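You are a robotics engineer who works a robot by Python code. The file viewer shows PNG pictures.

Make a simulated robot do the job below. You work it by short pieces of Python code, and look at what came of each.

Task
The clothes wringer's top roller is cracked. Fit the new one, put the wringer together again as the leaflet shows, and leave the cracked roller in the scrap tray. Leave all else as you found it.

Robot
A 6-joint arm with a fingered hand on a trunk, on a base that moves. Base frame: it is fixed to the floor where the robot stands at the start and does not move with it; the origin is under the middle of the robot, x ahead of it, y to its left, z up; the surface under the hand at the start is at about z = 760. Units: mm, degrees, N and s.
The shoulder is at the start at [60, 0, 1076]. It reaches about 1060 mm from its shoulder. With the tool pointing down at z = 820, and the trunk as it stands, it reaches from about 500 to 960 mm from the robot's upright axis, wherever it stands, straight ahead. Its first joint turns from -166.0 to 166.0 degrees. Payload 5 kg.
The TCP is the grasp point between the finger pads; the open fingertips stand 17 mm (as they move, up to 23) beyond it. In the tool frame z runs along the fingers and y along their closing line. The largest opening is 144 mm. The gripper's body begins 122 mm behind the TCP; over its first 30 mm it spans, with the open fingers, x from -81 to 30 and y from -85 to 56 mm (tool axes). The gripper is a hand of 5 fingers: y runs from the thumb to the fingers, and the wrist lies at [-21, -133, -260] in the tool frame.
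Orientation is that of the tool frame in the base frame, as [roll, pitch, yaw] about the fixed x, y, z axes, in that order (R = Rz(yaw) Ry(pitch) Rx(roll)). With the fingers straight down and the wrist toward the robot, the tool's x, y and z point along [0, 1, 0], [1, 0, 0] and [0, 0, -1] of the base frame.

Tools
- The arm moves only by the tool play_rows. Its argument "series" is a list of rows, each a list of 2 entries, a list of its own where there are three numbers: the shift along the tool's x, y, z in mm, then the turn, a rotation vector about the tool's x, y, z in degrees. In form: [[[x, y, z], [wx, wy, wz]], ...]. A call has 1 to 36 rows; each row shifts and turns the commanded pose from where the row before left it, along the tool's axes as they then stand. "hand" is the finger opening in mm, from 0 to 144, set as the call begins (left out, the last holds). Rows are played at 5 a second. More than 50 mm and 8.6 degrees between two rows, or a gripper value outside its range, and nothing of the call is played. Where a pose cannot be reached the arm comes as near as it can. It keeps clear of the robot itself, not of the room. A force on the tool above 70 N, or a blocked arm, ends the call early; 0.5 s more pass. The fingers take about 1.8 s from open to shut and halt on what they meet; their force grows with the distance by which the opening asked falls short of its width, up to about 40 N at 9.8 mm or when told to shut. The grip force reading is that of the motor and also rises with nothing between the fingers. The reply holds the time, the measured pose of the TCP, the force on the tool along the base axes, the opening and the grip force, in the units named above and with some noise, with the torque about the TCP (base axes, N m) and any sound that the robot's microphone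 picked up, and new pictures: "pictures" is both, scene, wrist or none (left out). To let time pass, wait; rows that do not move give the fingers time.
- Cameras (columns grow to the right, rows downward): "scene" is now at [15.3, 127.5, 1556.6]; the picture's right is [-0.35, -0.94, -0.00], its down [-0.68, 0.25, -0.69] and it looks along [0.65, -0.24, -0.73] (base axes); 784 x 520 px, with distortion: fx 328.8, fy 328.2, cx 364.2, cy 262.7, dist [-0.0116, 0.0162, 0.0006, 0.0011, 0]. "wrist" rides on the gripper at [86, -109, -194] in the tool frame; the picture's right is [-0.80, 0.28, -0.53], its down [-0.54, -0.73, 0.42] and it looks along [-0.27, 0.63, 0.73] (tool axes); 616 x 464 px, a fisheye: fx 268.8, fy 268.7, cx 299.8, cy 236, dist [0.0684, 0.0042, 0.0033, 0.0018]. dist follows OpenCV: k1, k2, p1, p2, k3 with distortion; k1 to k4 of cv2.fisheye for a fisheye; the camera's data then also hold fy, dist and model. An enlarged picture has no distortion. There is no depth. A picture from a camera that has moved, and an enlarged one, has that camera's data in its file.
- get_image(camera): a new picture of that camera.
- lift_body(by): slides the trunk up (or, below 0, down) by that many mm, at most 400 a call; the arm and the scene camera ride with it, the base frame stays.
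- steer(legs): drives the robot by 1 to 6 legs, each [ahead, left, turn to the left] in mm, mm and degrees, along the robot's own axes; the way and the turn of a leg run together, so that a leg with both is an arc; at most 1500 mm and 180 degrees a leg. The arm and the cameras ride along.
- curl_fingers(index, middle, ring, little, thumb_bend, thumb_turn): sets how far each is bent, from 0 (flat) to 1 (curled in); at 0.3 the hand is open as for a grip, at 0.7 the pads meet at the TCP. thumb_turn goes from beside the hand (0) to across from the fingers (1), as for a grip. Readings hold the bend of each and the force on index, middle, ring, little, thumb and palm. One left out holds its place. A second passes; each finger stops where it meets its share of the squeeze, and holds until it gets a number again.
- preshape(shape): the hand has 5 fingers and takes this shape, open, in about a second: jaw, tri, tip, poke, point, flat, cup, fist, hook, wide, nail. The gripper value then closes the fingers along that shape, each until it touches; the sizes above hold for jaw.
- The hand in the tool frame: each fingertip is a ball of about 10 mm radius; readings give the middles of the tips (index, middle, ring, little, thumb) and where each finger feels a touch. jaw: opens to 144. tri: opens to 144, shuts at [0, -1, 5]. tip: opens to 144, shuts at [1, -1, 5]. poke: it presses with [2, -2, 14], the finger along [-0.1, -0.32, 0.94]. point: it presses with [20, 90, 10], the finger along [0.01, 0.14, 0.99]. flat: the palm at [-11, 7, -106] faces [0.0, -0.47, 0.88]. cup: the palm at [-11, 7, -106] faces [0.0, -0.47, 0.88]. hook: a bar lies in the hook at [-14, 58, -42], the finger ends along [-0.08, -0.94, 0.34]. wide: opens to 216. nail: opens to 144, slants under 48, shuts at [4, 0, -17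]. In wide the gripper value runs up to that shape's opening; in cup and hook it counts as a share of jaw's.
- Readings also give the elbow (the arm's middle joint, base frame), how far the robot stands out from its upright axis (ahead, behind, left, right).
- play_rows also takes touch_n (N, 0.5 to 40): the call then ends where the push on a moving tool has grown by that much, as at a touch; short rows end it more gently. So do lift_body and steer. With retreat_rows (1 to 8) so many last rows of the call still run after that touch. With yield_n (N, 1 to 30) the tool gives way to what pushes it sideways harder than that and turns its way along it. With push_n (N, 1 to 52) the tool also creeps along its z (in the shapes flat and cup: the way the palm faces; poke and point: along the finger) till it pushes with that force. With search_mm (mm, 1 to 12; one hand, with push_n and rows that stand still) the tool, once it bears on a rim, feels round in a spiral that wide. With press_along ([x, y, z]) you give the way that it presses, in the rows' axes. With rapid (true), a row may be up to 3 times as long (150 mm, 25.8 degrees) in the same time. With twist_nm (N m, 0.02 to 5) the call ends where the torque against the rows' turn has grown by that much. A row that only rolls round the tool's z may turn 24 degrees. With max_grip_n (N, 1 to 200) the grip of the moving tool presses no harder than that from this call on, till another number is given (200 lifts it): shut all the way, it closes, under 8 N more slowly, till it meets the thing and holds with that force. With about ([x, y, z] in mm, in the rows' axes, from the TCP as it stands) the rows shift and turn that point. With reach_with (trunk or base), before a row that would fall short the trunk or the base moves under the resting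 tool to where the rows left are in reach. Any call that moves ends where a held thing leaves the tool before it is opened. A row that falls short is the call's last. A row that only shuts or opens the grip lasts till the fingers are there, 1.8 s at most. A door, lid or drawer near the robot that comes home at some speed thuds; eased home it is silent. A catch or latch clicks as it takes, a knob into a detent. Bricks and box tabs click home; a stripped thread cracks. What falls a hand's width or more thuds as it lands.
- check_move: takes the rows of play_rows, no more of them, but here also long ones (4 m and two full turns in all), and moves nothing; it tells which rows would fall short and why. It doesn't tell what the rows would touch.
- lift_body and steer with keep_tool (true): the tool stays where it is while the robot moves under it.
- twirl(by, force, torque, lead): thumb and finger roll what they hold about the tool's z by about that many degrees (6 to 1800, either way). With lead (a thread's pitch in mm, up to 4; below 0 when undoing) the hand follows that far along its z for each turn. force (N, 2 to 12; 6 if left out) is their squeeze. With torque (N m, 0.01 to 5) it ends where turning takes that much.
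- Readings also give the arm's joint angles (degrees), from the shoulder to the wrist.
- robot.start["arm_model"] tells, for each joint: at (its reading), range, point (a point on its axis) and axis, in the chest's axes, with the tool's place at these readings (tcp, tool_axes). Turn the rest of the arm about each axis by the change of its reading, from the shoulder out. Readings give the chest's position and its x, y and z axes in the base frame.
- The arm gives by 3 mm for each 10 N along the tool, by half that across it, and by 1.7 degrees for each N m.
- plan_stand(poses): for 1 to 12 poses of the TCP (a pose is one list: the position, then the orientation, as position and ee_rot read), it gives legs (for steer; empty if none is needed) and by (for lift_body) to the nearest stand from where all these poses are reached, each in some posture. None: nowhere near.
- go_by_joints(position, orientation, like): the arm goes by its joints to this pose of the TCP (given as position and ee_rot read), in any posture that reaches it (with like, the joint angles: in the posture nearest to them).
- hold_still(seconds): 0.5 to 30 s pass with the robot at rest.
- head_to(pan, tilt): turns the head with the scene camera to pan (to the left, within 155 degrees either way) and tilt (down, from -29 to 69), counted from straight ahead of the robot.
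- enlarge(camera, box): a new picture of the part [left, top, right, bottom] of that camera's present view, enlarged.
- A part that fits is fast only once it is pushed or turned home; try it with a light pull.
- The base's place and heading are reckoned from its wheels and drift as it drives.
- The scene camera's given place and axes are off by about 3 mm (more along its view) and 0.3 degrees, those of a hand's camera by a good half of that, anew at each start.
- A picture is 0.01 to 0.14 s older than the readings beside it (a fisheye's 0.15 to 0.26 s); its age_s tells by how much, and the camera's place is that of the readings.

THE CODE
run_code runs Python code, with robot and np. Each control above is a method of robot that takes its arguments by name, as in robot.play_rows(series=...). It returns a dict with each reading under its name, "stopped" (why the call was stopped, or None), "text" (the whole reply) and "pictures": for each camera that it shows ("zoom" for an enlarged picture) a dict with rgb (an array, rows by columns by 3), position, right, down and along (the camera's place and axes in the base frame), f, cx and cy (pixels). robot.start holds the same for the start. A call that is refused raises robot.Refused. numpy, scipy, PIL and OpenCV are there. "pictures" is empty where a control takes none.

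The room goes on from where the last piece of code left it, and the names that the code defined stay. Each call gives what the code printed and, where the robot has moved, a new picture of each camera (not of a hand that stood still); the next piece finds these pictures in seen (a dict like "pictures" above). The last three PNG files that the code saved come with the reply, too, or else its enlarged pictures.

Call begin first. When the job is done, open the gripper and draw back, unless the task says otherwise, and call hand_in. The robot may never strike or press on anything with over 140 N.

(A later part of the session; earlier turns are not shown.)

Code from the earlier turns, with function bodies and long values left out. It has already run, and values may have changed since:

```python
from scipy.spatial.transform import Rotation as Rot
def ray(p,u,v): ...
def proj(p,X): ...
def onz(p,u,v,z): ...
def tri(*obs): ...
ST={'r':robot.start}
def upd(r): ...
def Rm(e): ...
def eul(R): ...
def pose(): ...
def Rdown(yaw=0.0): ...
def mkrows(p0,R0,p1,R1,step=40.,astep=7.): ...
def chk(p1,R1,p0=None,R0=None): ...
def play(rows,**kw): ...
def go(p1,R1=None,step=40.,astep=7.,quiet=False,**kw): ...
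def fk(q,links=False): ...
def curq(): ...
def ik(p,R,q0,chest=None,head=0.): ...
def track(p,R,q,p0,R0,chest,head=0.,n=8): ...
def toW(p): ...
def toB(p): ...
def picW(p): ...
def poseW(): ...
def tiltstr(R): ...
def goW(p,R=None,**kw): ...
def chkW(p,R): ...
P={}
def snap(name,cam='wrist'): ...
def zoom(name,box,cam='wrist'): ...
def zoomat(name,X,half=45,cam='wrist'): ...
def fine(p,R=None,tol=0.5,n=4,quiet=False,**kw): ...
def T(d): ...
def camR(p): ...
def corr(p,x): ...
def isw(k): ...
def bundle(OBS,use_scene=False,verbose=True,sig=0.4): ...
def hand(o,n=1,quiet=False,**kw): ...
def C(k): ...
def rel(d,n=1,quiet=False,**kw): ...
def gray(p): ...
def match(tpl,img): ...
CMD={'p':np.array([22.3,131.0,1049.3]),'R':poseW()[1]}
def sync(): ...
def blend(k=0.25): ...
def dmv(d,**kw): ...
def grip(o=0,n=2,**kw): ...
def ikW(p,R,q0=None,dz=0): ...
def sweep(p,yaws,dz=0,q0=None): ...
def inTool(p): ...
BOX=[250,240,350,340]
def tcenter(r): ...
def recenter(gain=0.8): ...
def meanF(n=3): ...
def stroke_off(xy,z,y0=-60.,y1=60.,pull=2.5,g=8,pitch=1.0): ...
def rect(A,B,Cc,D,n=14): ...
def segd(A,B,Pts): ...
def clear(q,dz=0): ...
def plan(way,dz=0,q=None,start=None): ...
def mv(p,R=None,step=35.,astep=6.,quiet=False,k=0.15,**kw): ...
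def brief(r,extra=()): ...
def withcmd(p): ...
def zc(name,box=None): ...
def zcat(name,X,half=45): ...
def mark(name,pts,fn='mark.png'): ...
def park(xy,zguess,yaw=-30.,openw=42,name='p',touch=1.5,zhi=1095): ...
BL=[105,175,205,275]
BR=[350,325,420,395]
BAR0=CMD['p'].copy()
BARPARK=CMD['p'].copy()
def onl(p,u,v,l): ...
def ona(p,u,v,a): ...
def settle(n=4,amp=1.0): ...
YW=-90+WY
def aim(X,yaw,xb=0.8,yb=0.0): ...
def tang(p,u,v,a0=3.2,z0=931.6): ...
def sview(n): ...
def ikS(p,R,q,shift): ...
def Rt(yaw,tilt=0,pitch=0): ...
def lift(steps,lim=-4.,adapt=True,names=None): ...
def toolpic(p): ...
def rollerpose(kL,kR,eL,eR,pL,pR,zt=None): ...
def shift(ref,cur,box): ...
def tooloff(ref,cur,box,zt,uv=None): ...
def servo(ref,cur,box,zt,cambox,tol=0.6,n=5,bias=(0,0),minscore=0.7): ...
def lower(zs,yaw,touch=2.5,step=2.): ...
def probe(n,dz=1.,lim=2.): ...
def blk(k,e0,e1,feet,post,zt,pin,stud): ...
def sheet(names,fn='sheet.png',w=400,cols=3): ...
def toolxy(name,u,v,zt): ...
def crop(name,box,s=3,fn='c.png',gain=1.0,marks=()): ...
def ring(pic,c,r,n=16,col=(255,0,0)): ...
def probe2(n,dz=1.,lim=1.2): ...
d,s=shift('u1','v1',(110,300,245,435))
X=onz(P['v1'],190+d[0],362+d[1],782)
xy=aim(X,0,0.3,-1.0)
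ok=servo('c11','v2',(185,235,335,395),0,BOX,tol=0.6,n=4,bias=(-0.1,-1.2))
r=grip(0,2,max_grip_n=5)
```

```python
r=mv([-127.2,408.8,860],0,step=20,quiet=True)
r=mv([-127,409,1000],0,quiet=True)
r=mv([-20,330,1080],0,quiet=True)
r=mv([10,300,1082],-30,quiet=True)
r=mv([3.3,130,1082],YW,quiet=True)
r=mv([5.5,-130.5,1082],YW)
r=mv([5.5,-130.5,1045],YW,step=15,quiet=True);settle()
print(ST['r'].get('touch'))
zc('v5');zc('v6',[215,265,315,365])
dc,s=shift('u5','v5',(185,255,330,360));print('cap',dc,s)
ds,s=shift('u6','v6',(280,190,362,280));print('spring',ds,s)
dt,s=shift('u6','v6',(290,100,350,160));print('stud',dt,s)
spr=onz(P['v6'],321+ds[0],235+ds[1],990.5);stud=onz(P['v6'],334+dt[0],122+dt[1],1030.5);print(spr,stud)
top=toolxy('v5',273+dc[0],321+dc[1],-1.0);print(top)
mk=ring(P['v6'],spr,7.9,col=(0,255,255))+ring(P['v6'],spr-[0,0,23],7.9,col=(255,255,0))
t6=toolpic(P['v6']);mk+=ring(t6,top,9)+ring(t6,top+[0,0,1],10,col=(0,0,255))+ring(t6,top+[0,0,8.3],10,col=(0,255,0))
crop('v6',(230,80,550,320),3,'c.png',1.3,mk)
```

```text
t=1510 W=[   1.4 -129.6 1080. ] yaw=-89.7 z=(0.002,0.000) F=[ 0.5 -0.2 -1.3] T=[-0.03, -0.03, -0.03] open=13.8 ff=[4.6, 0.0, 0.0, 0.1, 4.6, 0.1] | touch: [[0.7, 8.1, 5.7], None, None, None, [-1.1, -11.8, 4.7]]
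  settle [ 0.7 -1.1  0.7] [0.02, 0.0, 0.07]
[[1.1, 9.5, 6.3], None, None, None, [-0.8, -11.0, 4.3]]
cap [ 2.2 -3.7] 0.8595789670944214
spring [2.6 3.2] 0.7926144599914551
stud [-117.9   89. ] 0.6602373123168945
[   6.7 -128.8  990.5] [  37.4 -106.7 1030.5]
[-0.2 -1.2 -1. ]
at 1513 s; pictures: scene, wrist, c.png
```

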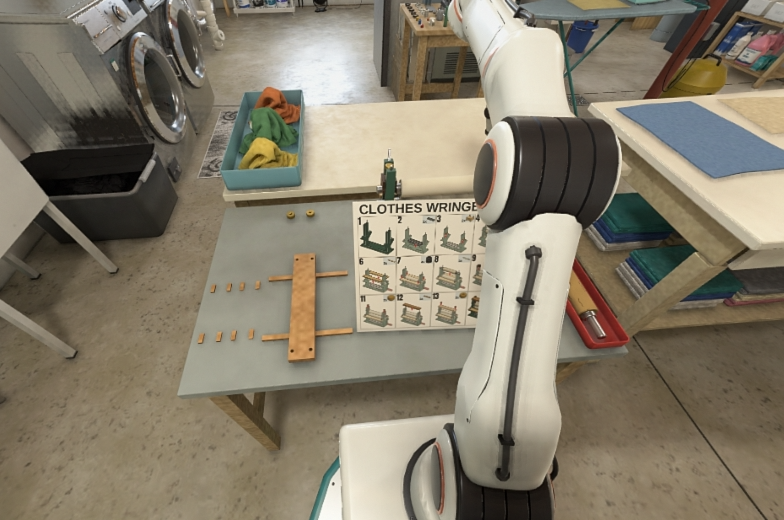

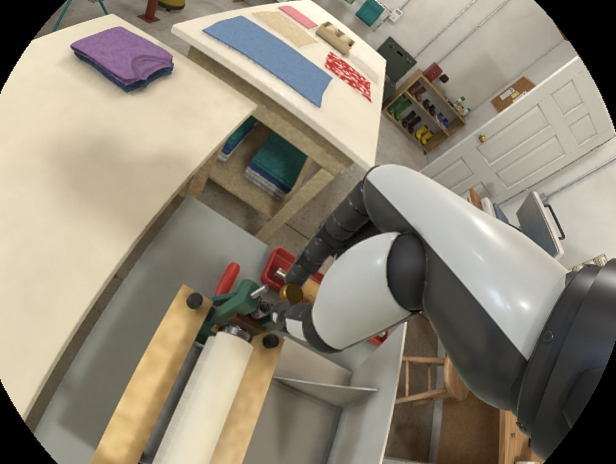

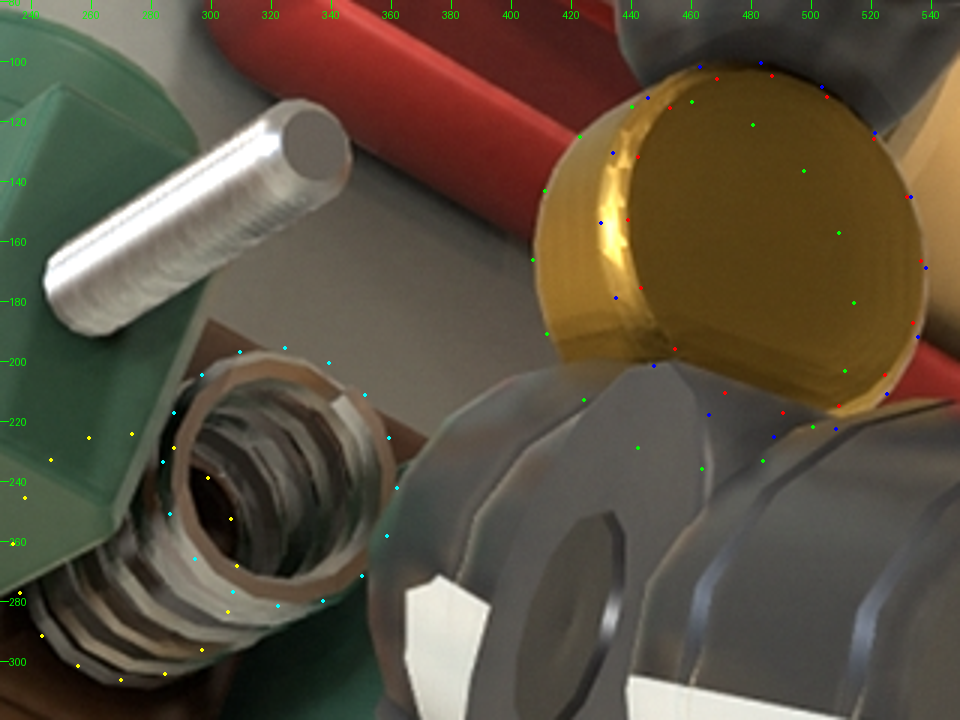

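```python
stud=onz(P['v6'],335,128,1030.5);print(stud)
xy=np.array([6.4,-128.8])-(Rdown(YW)@[0.1,-1.2,0])[:2];print(xy)
r=mv([*xy,1020],YW,step=8,quiet=True,k=0)
lower([1013,1008],YW,step=2)
zc('v7');d,s=shift('s7','v7',(225,165,285,215));print(d,s)
st2=onz(P['v7'],266+d[0],186+d[1],1030.5);print(st2,st2-stud,shift('v5','v7',(215,255,330,360)))
sheet(['v7','u7'],'s1.png',616,2)
```

```text
[  25.5 -128.5 1030.5]
[   6.3 -130. ]
[   6.3 -130.  1013. ] [   5.7 -129.4 1011.9] [-0.1  0.1 -0.6] [-0.01, 0.01, 0.02] 16.5 [4.8, 0.0, 0.0, 0.0, 4.7, 0.1] 
[   6.3 -130.  1008. ] [   5.  -127.5 1008.1] [ 0.1  0.  -0.2] [0.01, 0.01, -0.02] 16.5 [4.8, 0.1, 0.1, 0.0, 4.7, 0.0] 
[-150.9  -22.8] 0.7752587795257568
[  44.  -123.6 1030.5] [18.5  4.9  0. ] (array([1.8, 1.7]), 0.8470535278320312)
at 1518 s; pictures: scene, wrist, s1.png
```

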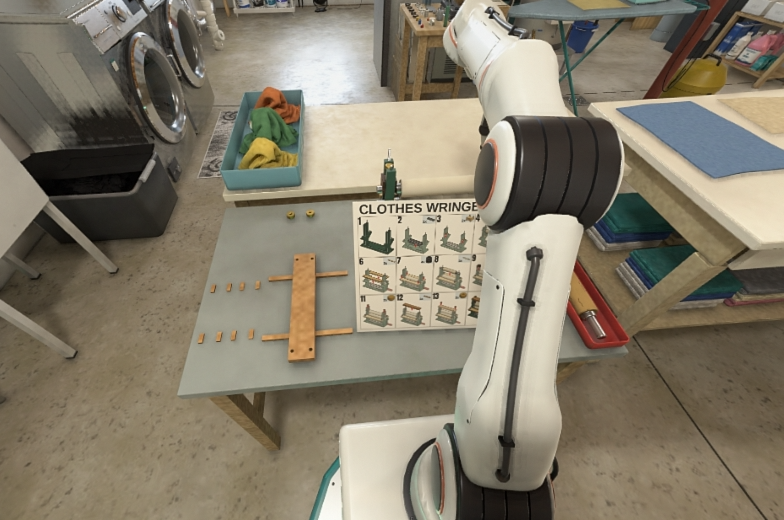

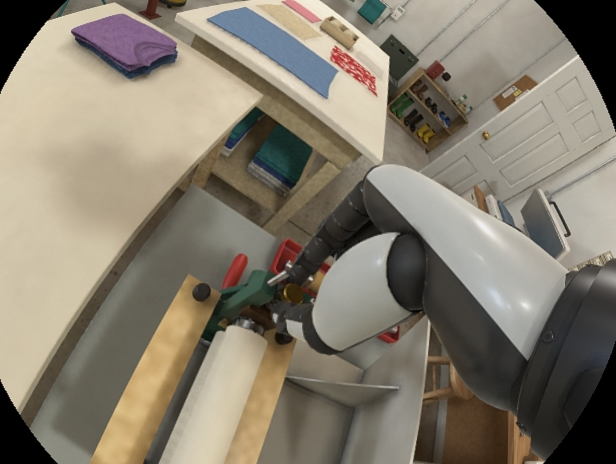

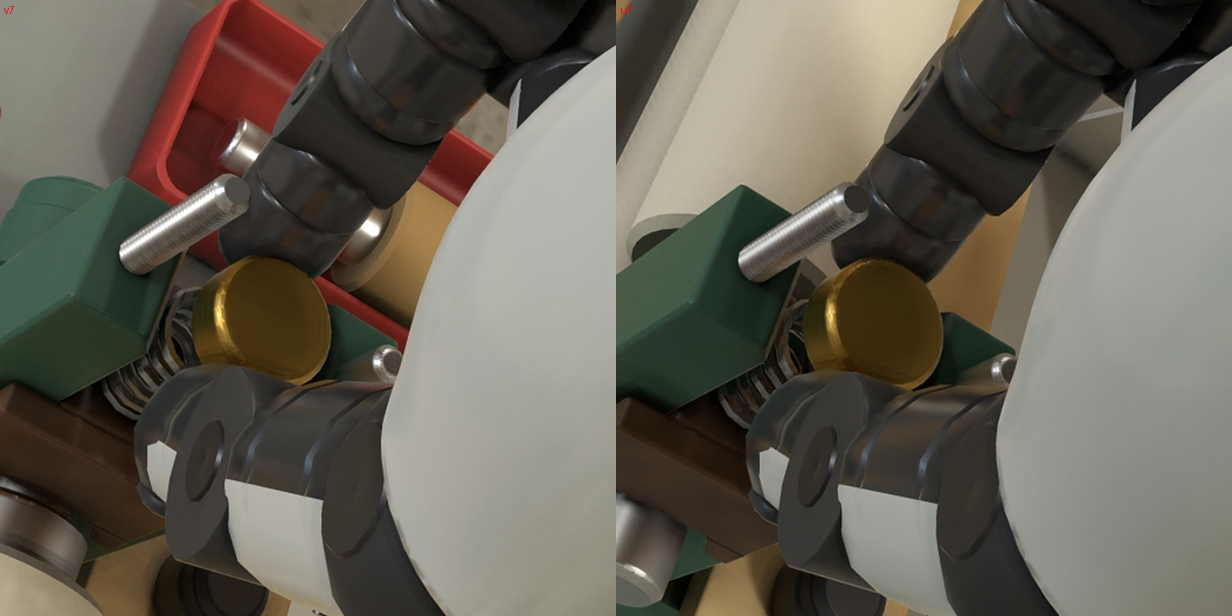

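```python
st2=onz(P['v7'],236,190,1030.5);e=st2-stud;print(st2,e)
top=toolxy('v7',273+dc[0]+1.8,321+dc[1]+1.7,-1.0);print(top)
tgt=np.array([6.6,-128.8])+e[:2]-(Rdown(YW)@[top[0]+0.2,top[1],0])[:2];print(tgt,CMD['p'])
assert np.linalg.norm(tgt-CMD['p'][:2])<3
mv([*tgt,1008],k=0,quiet=True);hand(0,2,quiet=True)
zc('v8');sheet(['v8','u7'],'s1.png',616,2)
```

```text
[  27.2 -130.  1030.5] [ 1.6 -1.5  0. ]
[-0.6 -1.3 -1. ]
[   8.6 -131.6] [   6.3 -130.  1008. ]
at 1519 s; pictures: scene, wrist, s1.png
```

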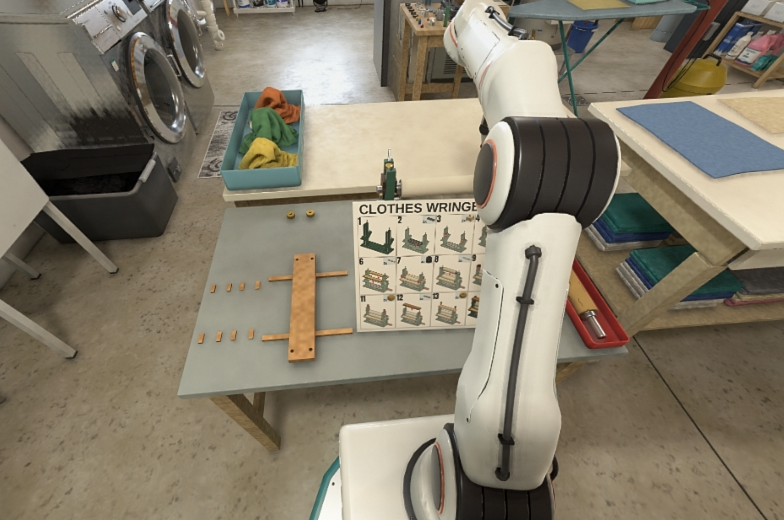

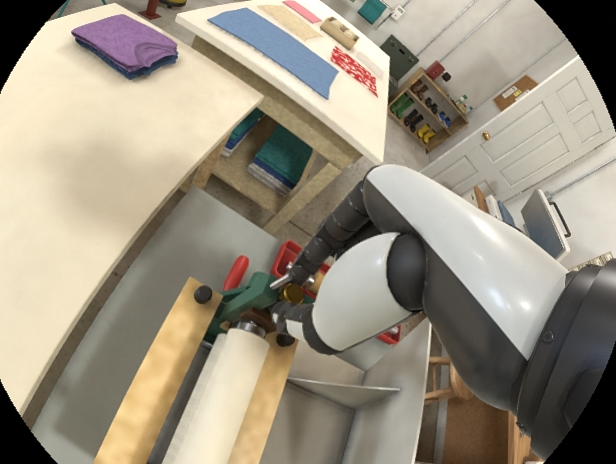

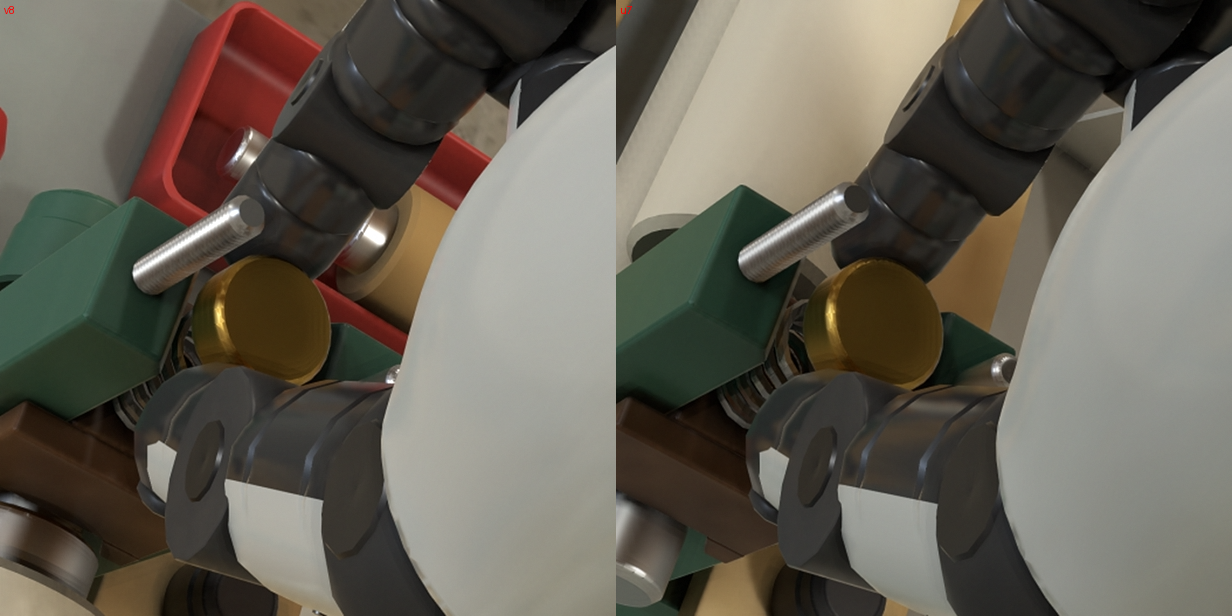

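```python
st3=onz(P['v8'],250,212,1030.5);e=st3-stud;print(st3,e)
tgt=np.array([6.5,-128.8])+e[:2]-(Rdown(YW)@[top[0]+0.2,top[1],0])[:2];print(tgt,CMD['p'])
assert np.linalg.norm(tgt-CMD['p'][:2])<3
mv([*tgt,1008],k=0,quiet=True)
ok=probe2(12,lim=1.2)
zc('v9');print(shift('v8','v9',(215,255,330,360)));sheet(['v9','d3'],'s1.png',616,2)
```

```text
[  26.5 -129.9 1030.5] [ 0.9 -1.4  0. ]
[   7.8 -131.5] [   8.6 -131.6 1008. ]
[   7.8 -131.5 1007. ] [   6.4 -128.9 1006.9] [-0.1  0.1 -0.3] 15.0 5.1 4.9 [ 0.1 -1.6  5. ]
[   7.8 -131.5 1006. ] [   6.8 -129.6 1005.4] [-0.  -0.3 -0.3] 15.3 5.3 5.1 [ 0.2 -1.1  4.9]
[   7.8 -131.5 1005. ] [   7.8 -130.7 1003.4] [-0.7 -0.2  0.1] 15.3 5.4 5.0 [ 0.4 -0.2  4.8]
[   7.8 -131.5 1004. ] [   7.2 -131.3 1003.3] [-0.5  0.1 -0. ] 15.3 5.1 5.1 [ 0.  -1.5  5. ]
[   7.8 -131.5 1003. ] [   8.5 -130.4 1002.3] [-0.7 -0.3  0.9] 16.2 5.3 5.3 [ 0.  -0.7  4.6]
[   7.8 -131.5 1002. ] [   7.6 -130.7 1001.7] [-1.5  0.1  0.7] 16.3 5.4 5.2 [-0.2 -0.8  4.6]
[   7.4 -131.5 1001. ] [   7.  -130.9 1000.5] [-0.5  0.1 -0.1] 16.3 5.4 5.1 [ 0.1 -0.6  4.8]
[   7.4 -131.5 1000. ] [   6.3 -131.4  998.1] [ 0.  -0.1 -0.1] 16.3 5.2 5.2 [-0.1 -1.4  4.8]
[   7.4 -131.5  999. ] [   6.4 -130.8  997.5] [-0.   0.3 -0. ] 16.3 5.3 5.1 [ 0.3 -0.8  5.2]
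[   7.4 -131.5  998. ] [   6.4 -132.7  997.5] [-0.1 -0.   1. ] 16.3 5.4 5.2 [ 0.  -1.   5.2]
[   7.4 -131.5  997. ] [   6.9 -132.7  997.2] [-1.5 -0.1  2.2] 16.3 5.4 5.4 [-0.4 -0.4  5.3]
(array([ 4.8, -0.1]), 0.7100872993469238)
at 1533 s; pictures: scene, wrist, s1.png
```

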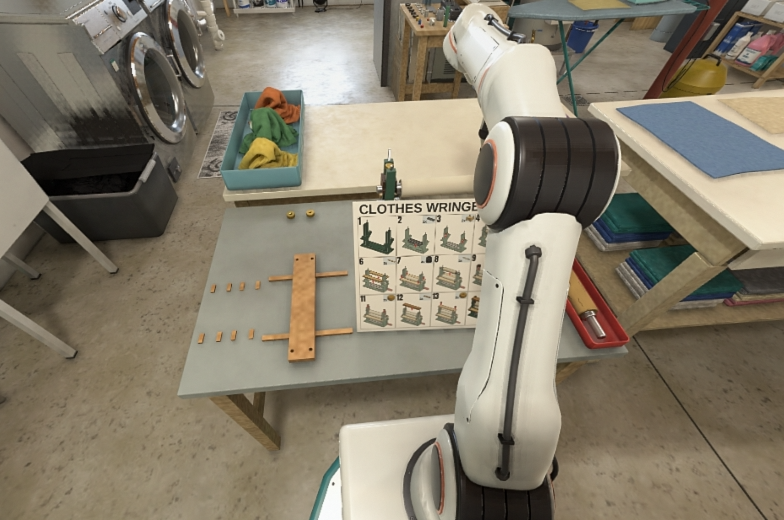

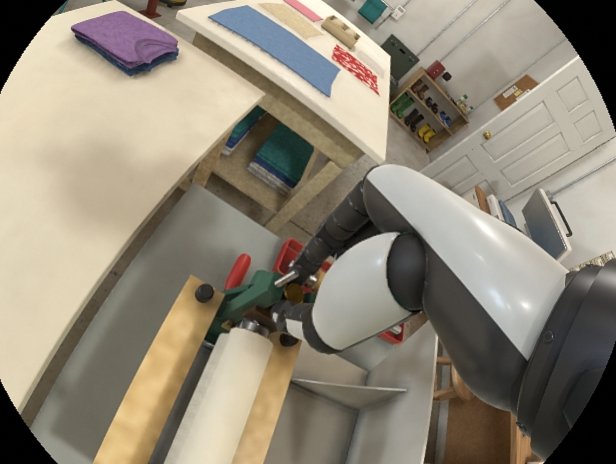

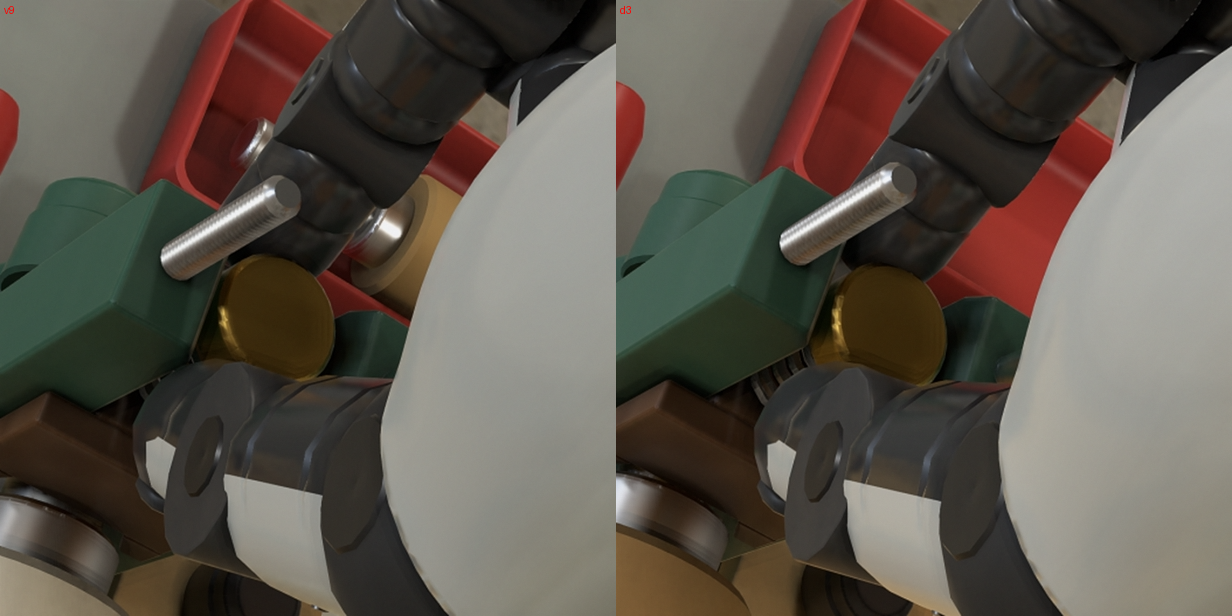

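```python
dmv([-0.8,1.2,0.3],k=0,quiet=True);F,r=meanF(3);print(CMD['p'],F)
zc('v9b')
hand(26,2);hand(40,2)
zc('v10')
sheet(['v9b','v10']+[n for n in('d2','u10') if n in P],'s1.png',616,2)
```

```text
[   6.6 -130.3  997.3] [ 0.  -0.6  2.8]
t=1536 W=[   5.6 -129.6  996. ] yaw=-89.6 z=(-0.000,0.002) F=[-0.6 -0.4  0.2] T=[-0.01, -0.02, -0.02] open=25.9 ff=[0.1, 0.0, 0.0, 0.0, 0.1, 0.0] | mean force: [-0.02, -0.1, 0.69] | fingertips: [[-0.4, 23.1, 6.1], [-12.0, -7.0, -70.5], [-36.3, -9.5, -80.2], [-52.2, -11.9, -89.1], [0.5, -24.0, 3.6]]
t=1537 W=[   5.7 -129.5  996. ] yaw=-89.6 z=(-0.000,0.002) F=[ 1.  -0.4  0.3] T=[0.04, 0.01, 0.02] open=39.0 ff=[0.1, 0.0, 0.0, 0.0, 0.1, 0.0] | mean force: [-0.01, -0.03, 0.3] | fingertips: [[0.7, 29.8, 6.3], [-12.9, -5.5, -67.8], [-35.7, -10.4, -78.4], [-51.6, -11.7, -88.6], [-0.1, -30.6, 4.7]]
at 1537 s; pictures: scene, wrist, s1.png
```

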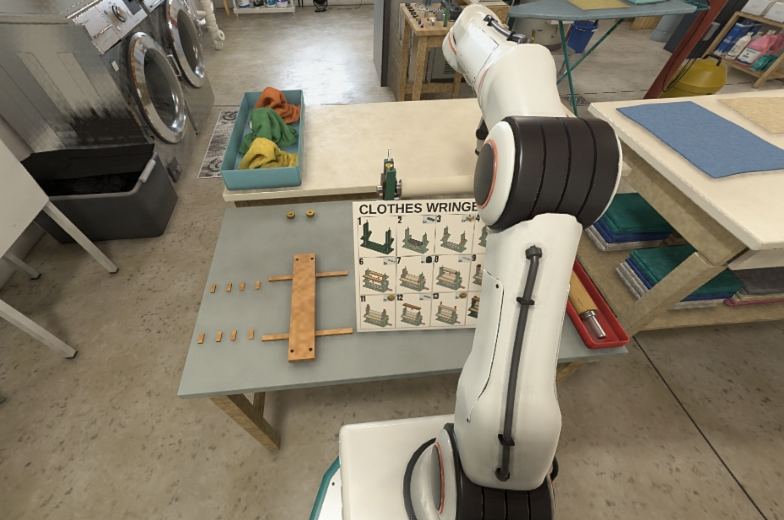

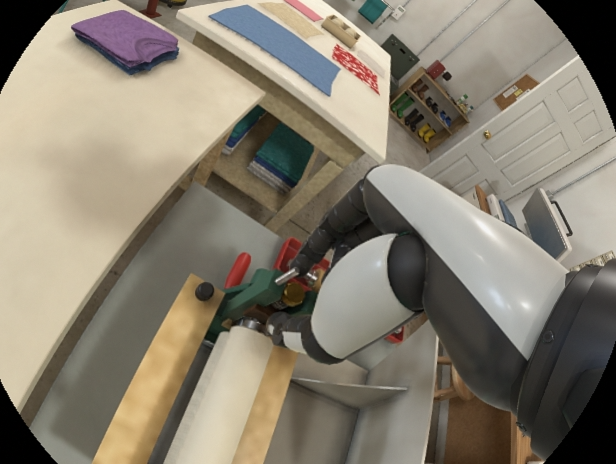

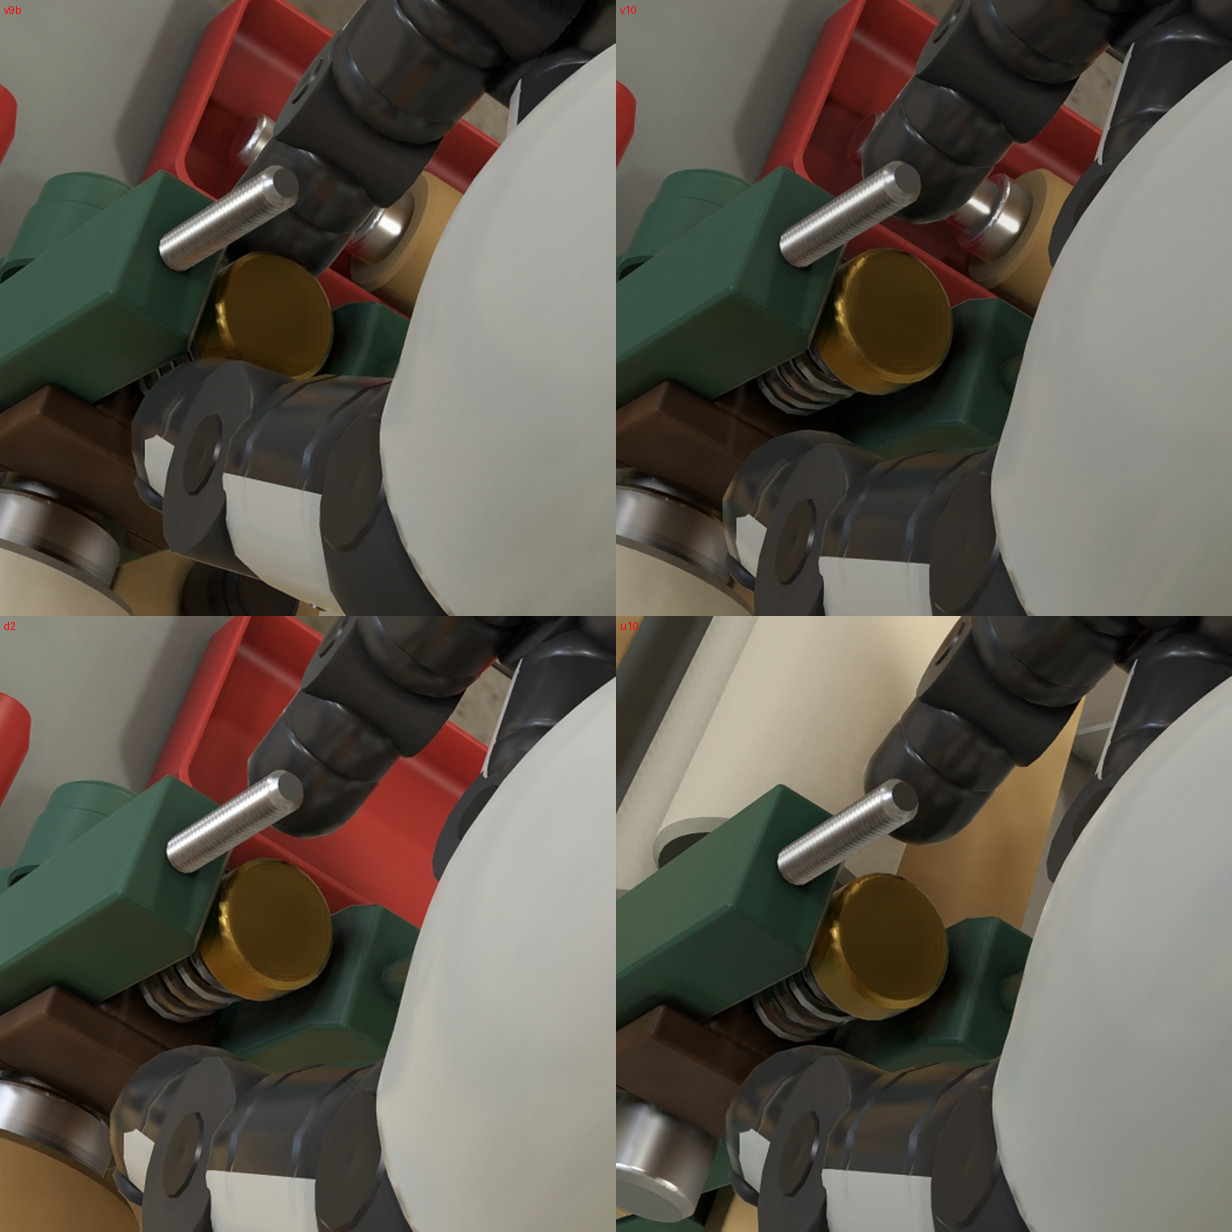

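```python
r=mv([*CMD['p'][:2],1015],step=5,quiet=True,k=0,touch_n=4);print(r['stopped'])
r=mv([*CMD['p'][:2],1045],step=12,quiet=True,k=0)
zc('v11',[215,265,315,365])
r=mv([6,-130,1082],YW,quiet=True)
r=mv([3.3,130,1085],YW,quiet=True)
r=mv([-20,300,1085],-45,quiet=True)
r=mv([-100,350,1085],-45,quiet=True)
zoom('w1',[360,130,440,210],'scene');zoom('w2',[455,130,535,210],'scene')
sheet(['w1','w2','v11'],'s1.png',616,2)
sheet([n for n in ['b2L','b2R','b3L','b3R','b5L','b5R','b6L','sb2','sb3'] if n in P],'s2.png',400,3)
print([k for k in P if k.startswith('b') or k.startswith('sb')]);print(BL,BR,BARPARK,BAR0)
```

```text
None
['b0', 'b1', 'b2', 'b2L', 'b2R', 'sb2', 'b3', 'b3L', 'b3R', 'sb3', 'b4', 'b5L', 'b5R', 'b6L', 'b7']
[105, 175, 205, 275] [350, 325, 420, 395] [-215.   360.1  779.6] [   3.7    1.8 1014.5]
at 1547 s; pictures: scene, wrist, s1.png, s2.png
```

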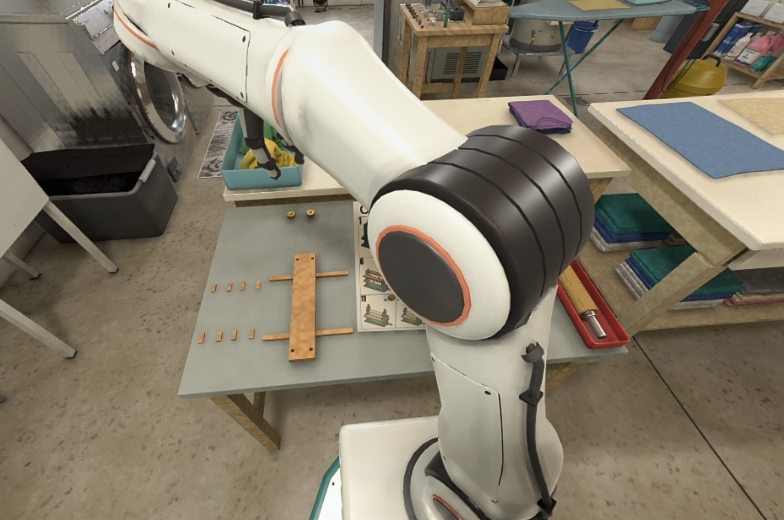

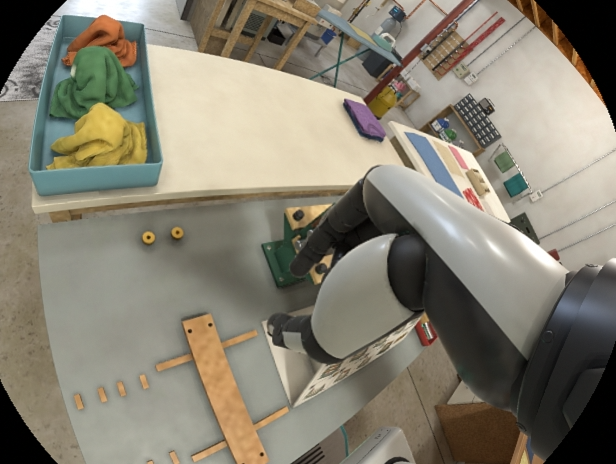

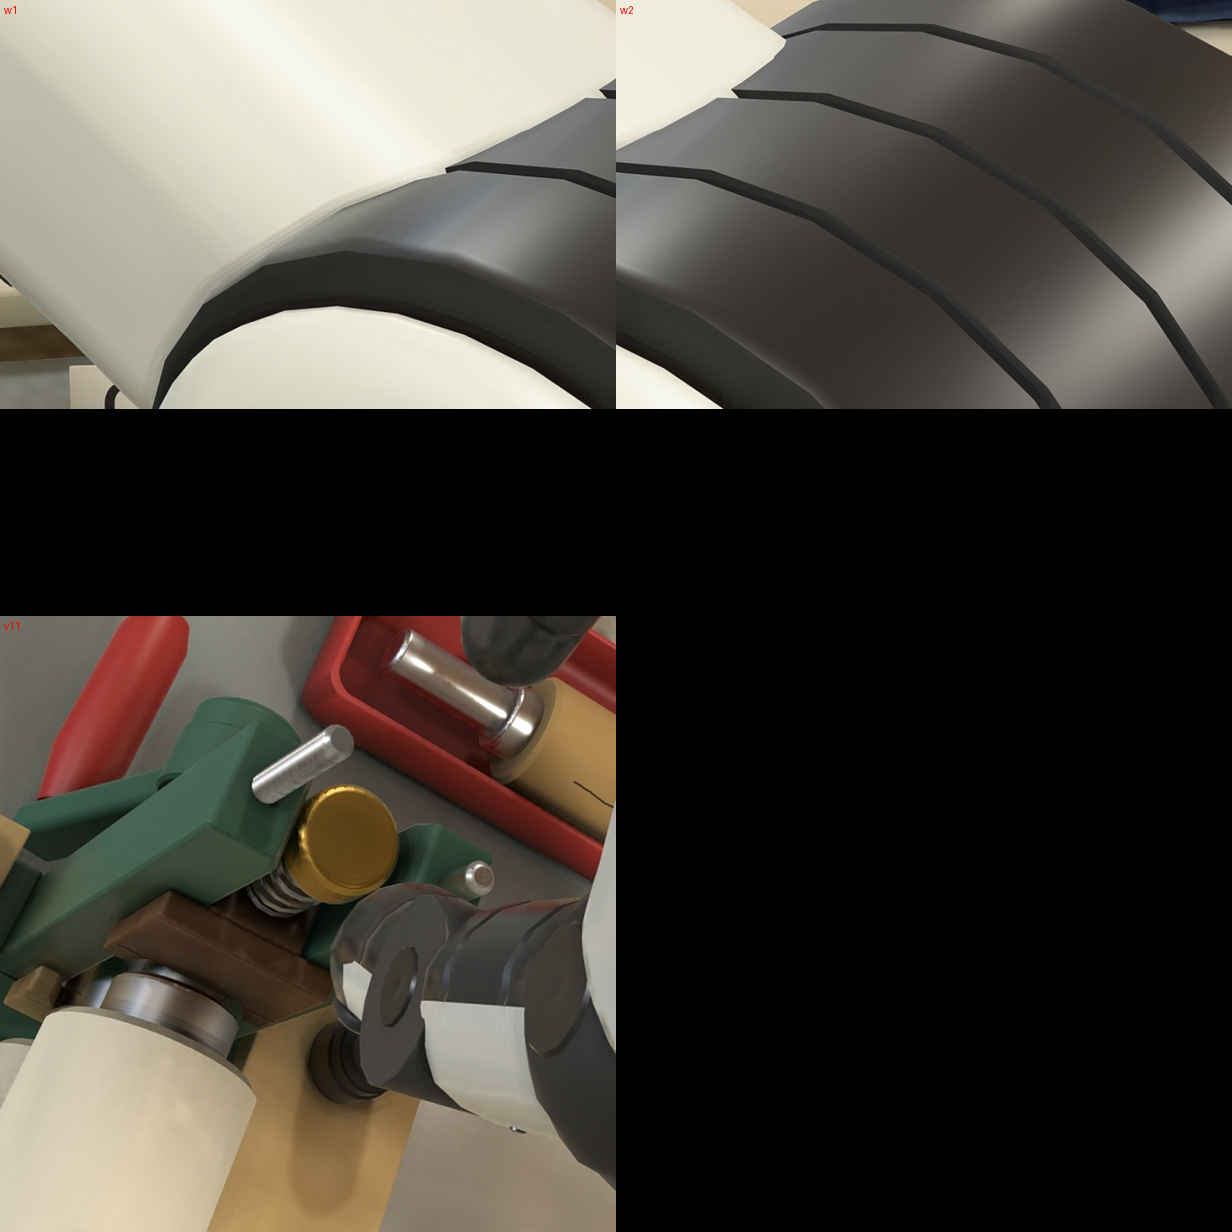

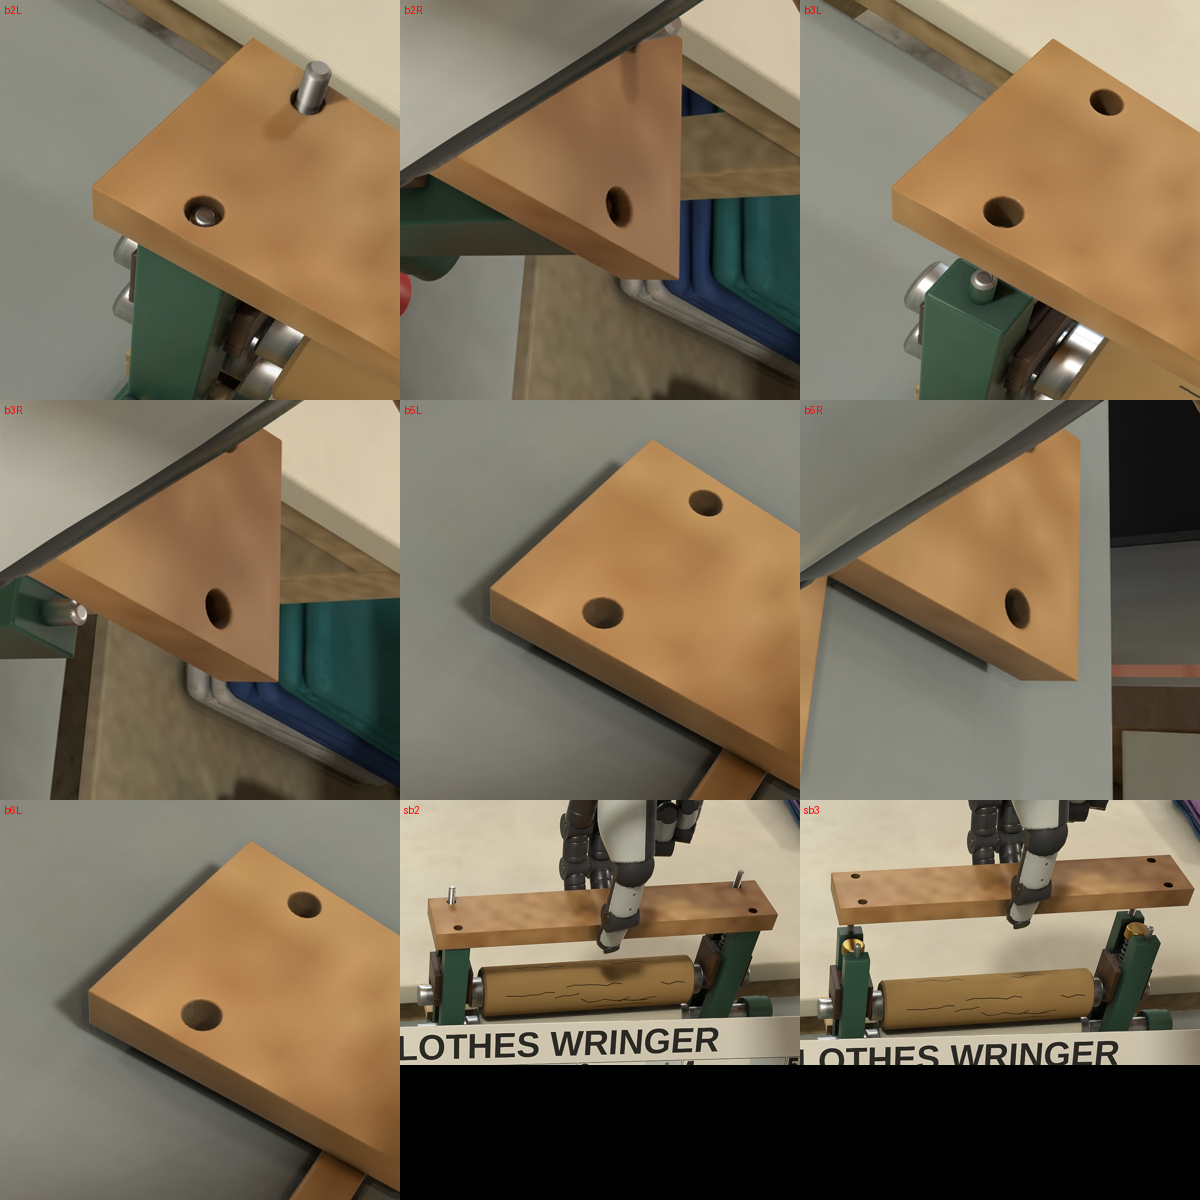

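```python
r=upd(robot.preshape(shape='tri'));hand(82,2,max_grip_n=16)
plan([((-200,390,1075),-65),((-215,385,1000),-80),((-215,372,900),-90),((-215,360.1,830),-90),(BARPARK,-90)])
r=mv([-200,390,1075],-65,quiet=True)
r=mv([-215,385,1000],-80,quiet=True)
r=mv([-215,372,900],-90,step=25,quiet=True)
r=mv([-215,360.1,815],-90,step=20);settle()
```

```text
t=1550 W=[ -99.   352.2 1086.4] yaw=-45.1 z=(0.001,-0.001) F=[ 0.3  1.  -0.7] T=[-0.03, 0.03, -0.01] open=81.8 ff=[0.1, 0.1, 0.0, 0.1, 0.0, 0.0] | mean force: [0.02, 0.09, 0.17] | fingertips: [[11.5, 51.7, 5.8], [-12.8, 51.4, 5.0], [-35.4, -10.2, -77.5], [-52.5, -12.1, -87.8], [0.2, -51.6, 4.1]]
[-200.  390. 1075.] yaw=-65.0 [-48.5  13.7  78.2 -80.3 128.4  64.5] err 0.0 minJ6 116 {'leaf': (135, 'palm'), 'wr': (217, 'palm'), 'bin': (432, 'palm')}
[-215.  385. 1000.] yaw=-80.0 [-48.   17.2  84.  -74.5 127.8  82.4] err 0.0 minJ6 128 {'leaf': (119, 'palm'), 'wr': (243, 'palm'), 'bin': (452, 'thumb')}
[-215.  372.  900.] yaw=-90.0 [-45.8  22.3  91.2 -63.5 116.  101.6] err 0.0 minJ6 116 {'leaf': (84, 'palm'), 'wr': (223, 'palm'), 'bin': (382, 'cam')}
[-215.   360.1  830. ] yaw=-90.0 [-44.9  25.3  97.2 -57.7 103.9 110.9] err 0.0 minJ6 104 {'leaf': (61, 'palm'), 'wr': (194, 'palm'), 'bin': (354, 'cam')}
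[-215.   360.1  779.6] yaw=-90.0 [-44.9  29.4  99.  -54.8  96.7 116.6] err 0.0 minJ6 97 {'leaf': (58, 'palm'), 'wr': (191, 'palm'), 'bin': (341, 'cam')}
t=1555 W=[-215.8  358.4  813.8] yaw=-90.1 z=(-0.003,0.000) F=[ 0.   0.7 -0.6] T=[-0.03, 0.01, 0.01] open=82.0 ff=[0.0, 0.0, 0.0, 0.0, 0.0, 0.0]
  settle [-1.5  0.1 -1.6] [0.0, -0.2, 0.1]
at 1557 s; pictures: scene, wrist
```

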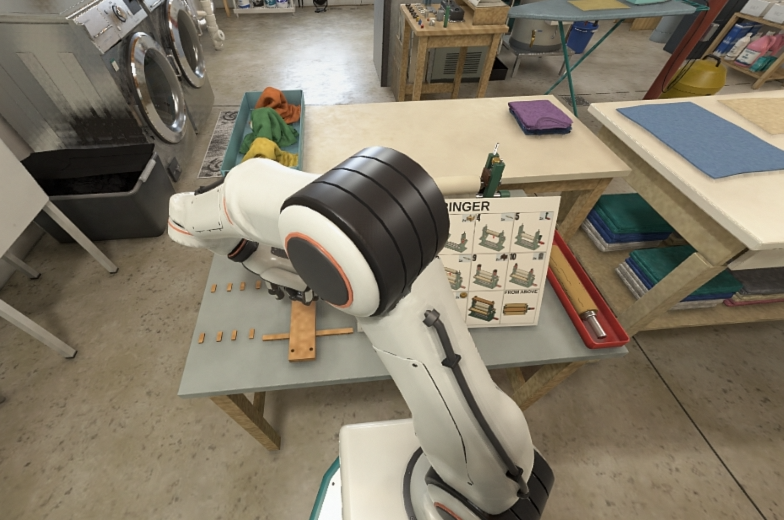

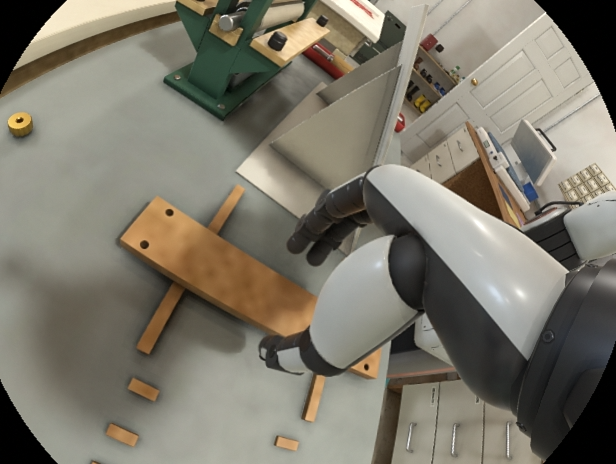

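```python
r=mv([-215,360.1,790],-90,step=8,quiet=True,k=0,touch_n=3);print(r['stopped'])
r=mv([-215,360.1,779.8],-90,step=3,k=0,touch_n=3);hand(82,1,quiet=True)
zc('g1L',BL);zc('g1R',BR)
tooloff('b5L','g1L',(130,50,520,370),-2.5);tooloff('b6L','g1L',(130,50,520,370),-2.5);tooloff('b5R','g1R',(290,270,440,445),-2.5)
tooloff('b3L','b5L',(260,120,520,370),-2.5);tooloff('b3R','b5R',(290,270,400,380),-2.5)
sheet(['g1L','g1R','b5L','b5R'],'s1.png',616,2)
```

```text
None
t=1560 W=[-214.7  359.8  780.5] yaw=-90.1 z=(0.007,-0.002) F=[-0.3 -0.4 -0.4] T=[0.01, -0.01, -0.01] open=82.0 ff=[0.1, 0.1, 0.0, 0.0, 0.1, 0.0]
  match 0.99 px [-3.   4.7] tool offset [-0.2 -1.   0. ]
  match 1.00 px [-0.9  1.6] tool offset [-0.1 -0.3  0. ]
  match 1.00 px [9.1 6. ] tool offset [-1.9 -0.1  0. ]
  match 0.91 px [-0.8  1.3] tool offset [-0.  -0.3  0. ]
  match 0.99 px [-0.8 -1. ] tool offset [0.2 0.1 0. ]
at 1560 s; pictures: scene, wrist, s1.png
```

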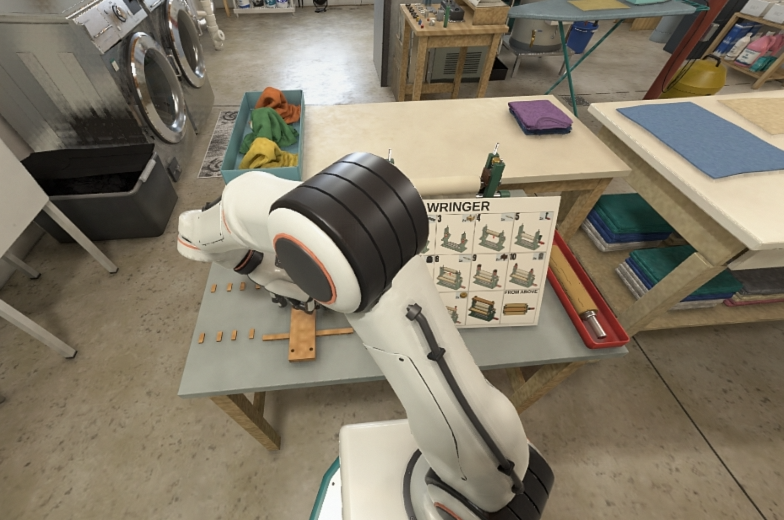

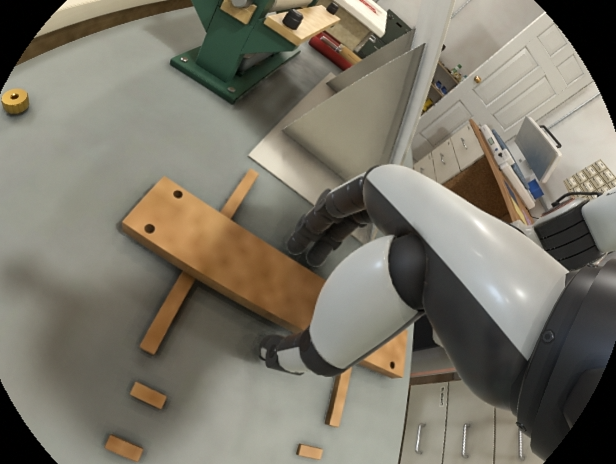

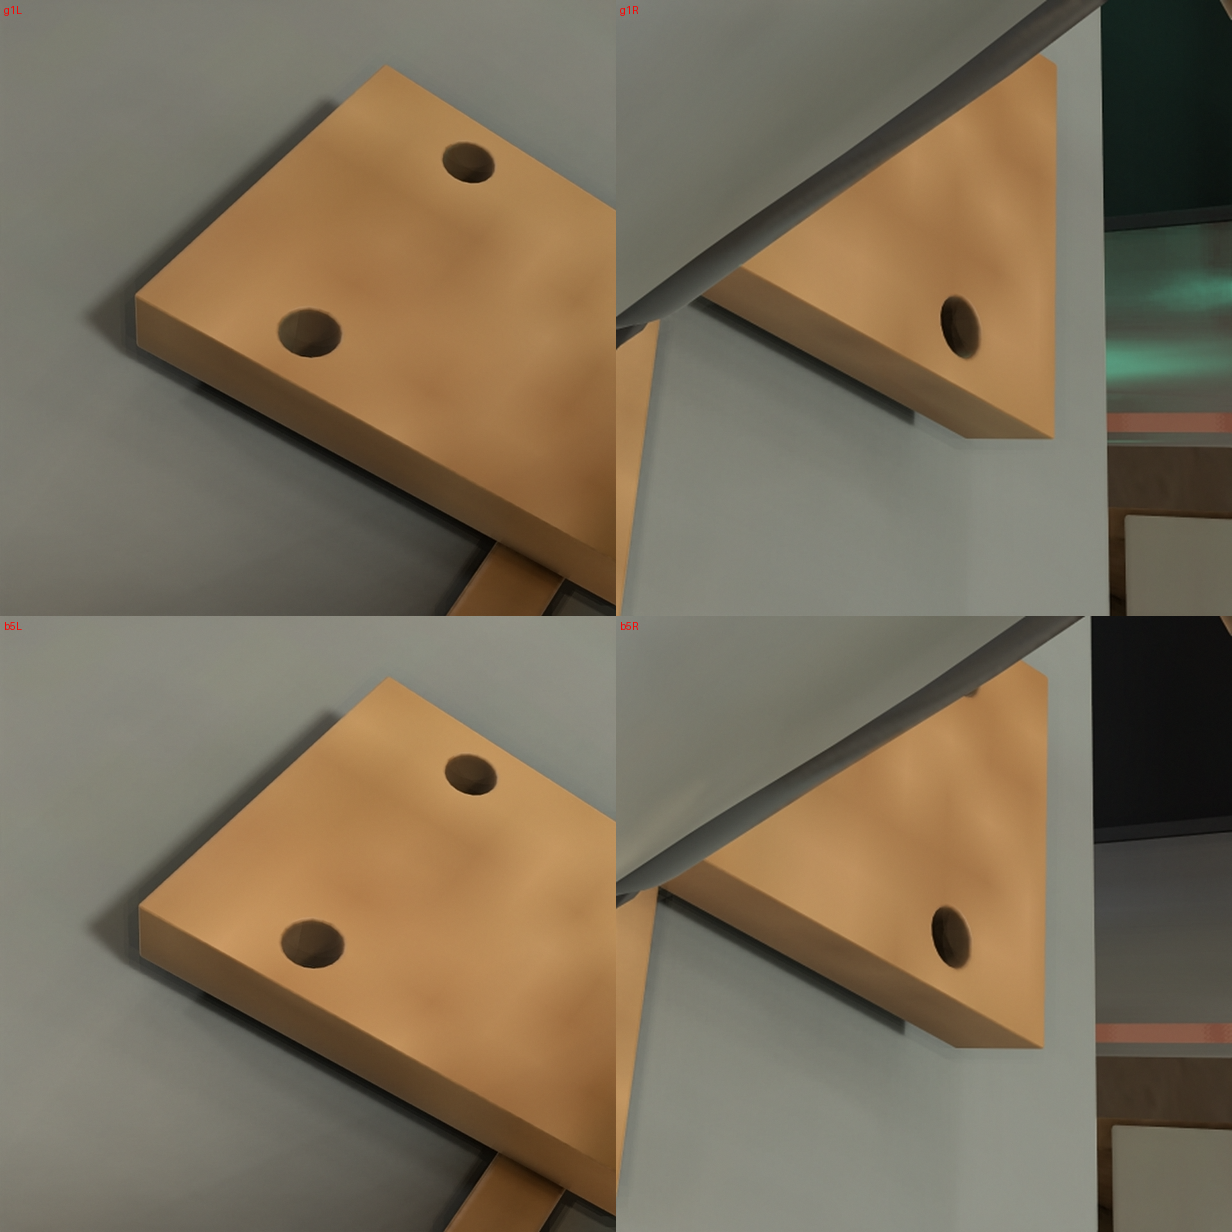

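```python
def barfit(refL,curL,refR,curR):
    a=tooloff(refL,curL,(130,50,520,370),-2.5);b=tooloff(refR,curR,(290,270,440,445),-2.5)
    A=np.array([[1,0,.23,0],[0,1,.57,0],[1,0,0,-1.12],[0,1,0,.46]]);x=np.linalg.solve(A,[a[0],a[1],b[0],b[1]]);print('  dx,dy,upL,upR',x);return x
CMD['R']=CMD['R']@Rot.from_rotvec([0,0.006,0]).as_matrix()
mv(CMD['p']+Rdown(-90)@[-0.1,-0.8,-0.5],-90,k=0,quiet=True);hand(82,2,quiet=True)
zc('g1L',BL);zc('g1R',BR);x=barfit('b5L','g1L','b5R','g1R');brief(ST['r'])
```

```text
match 0.99 px [-5.5 -6.9] tool offset [1.2 0.5 0. ]
  match 1.00 px [-3.  -2.5] tool offset [0.6 0.1 0. ]
  dx,dy,upL,upR [ 1.  -0.1  1.   0.3]
t=1561 W=[-214.3  358.7  780.1] yaw=-90.0 z=(-0.007,-0.002) F=[-0.1  1.3  0.2] T=[-0.01, -0.04, -0.01] open=82.0 ff=[0.0, 0.0, 0.0, 0.0, 0.1, 0.0] | mean force: [-0.01, 0.07, -0.14]
at 1561 s; pictures: scene, wrist, 1598_zoom.png, 1599_zoom.png
```

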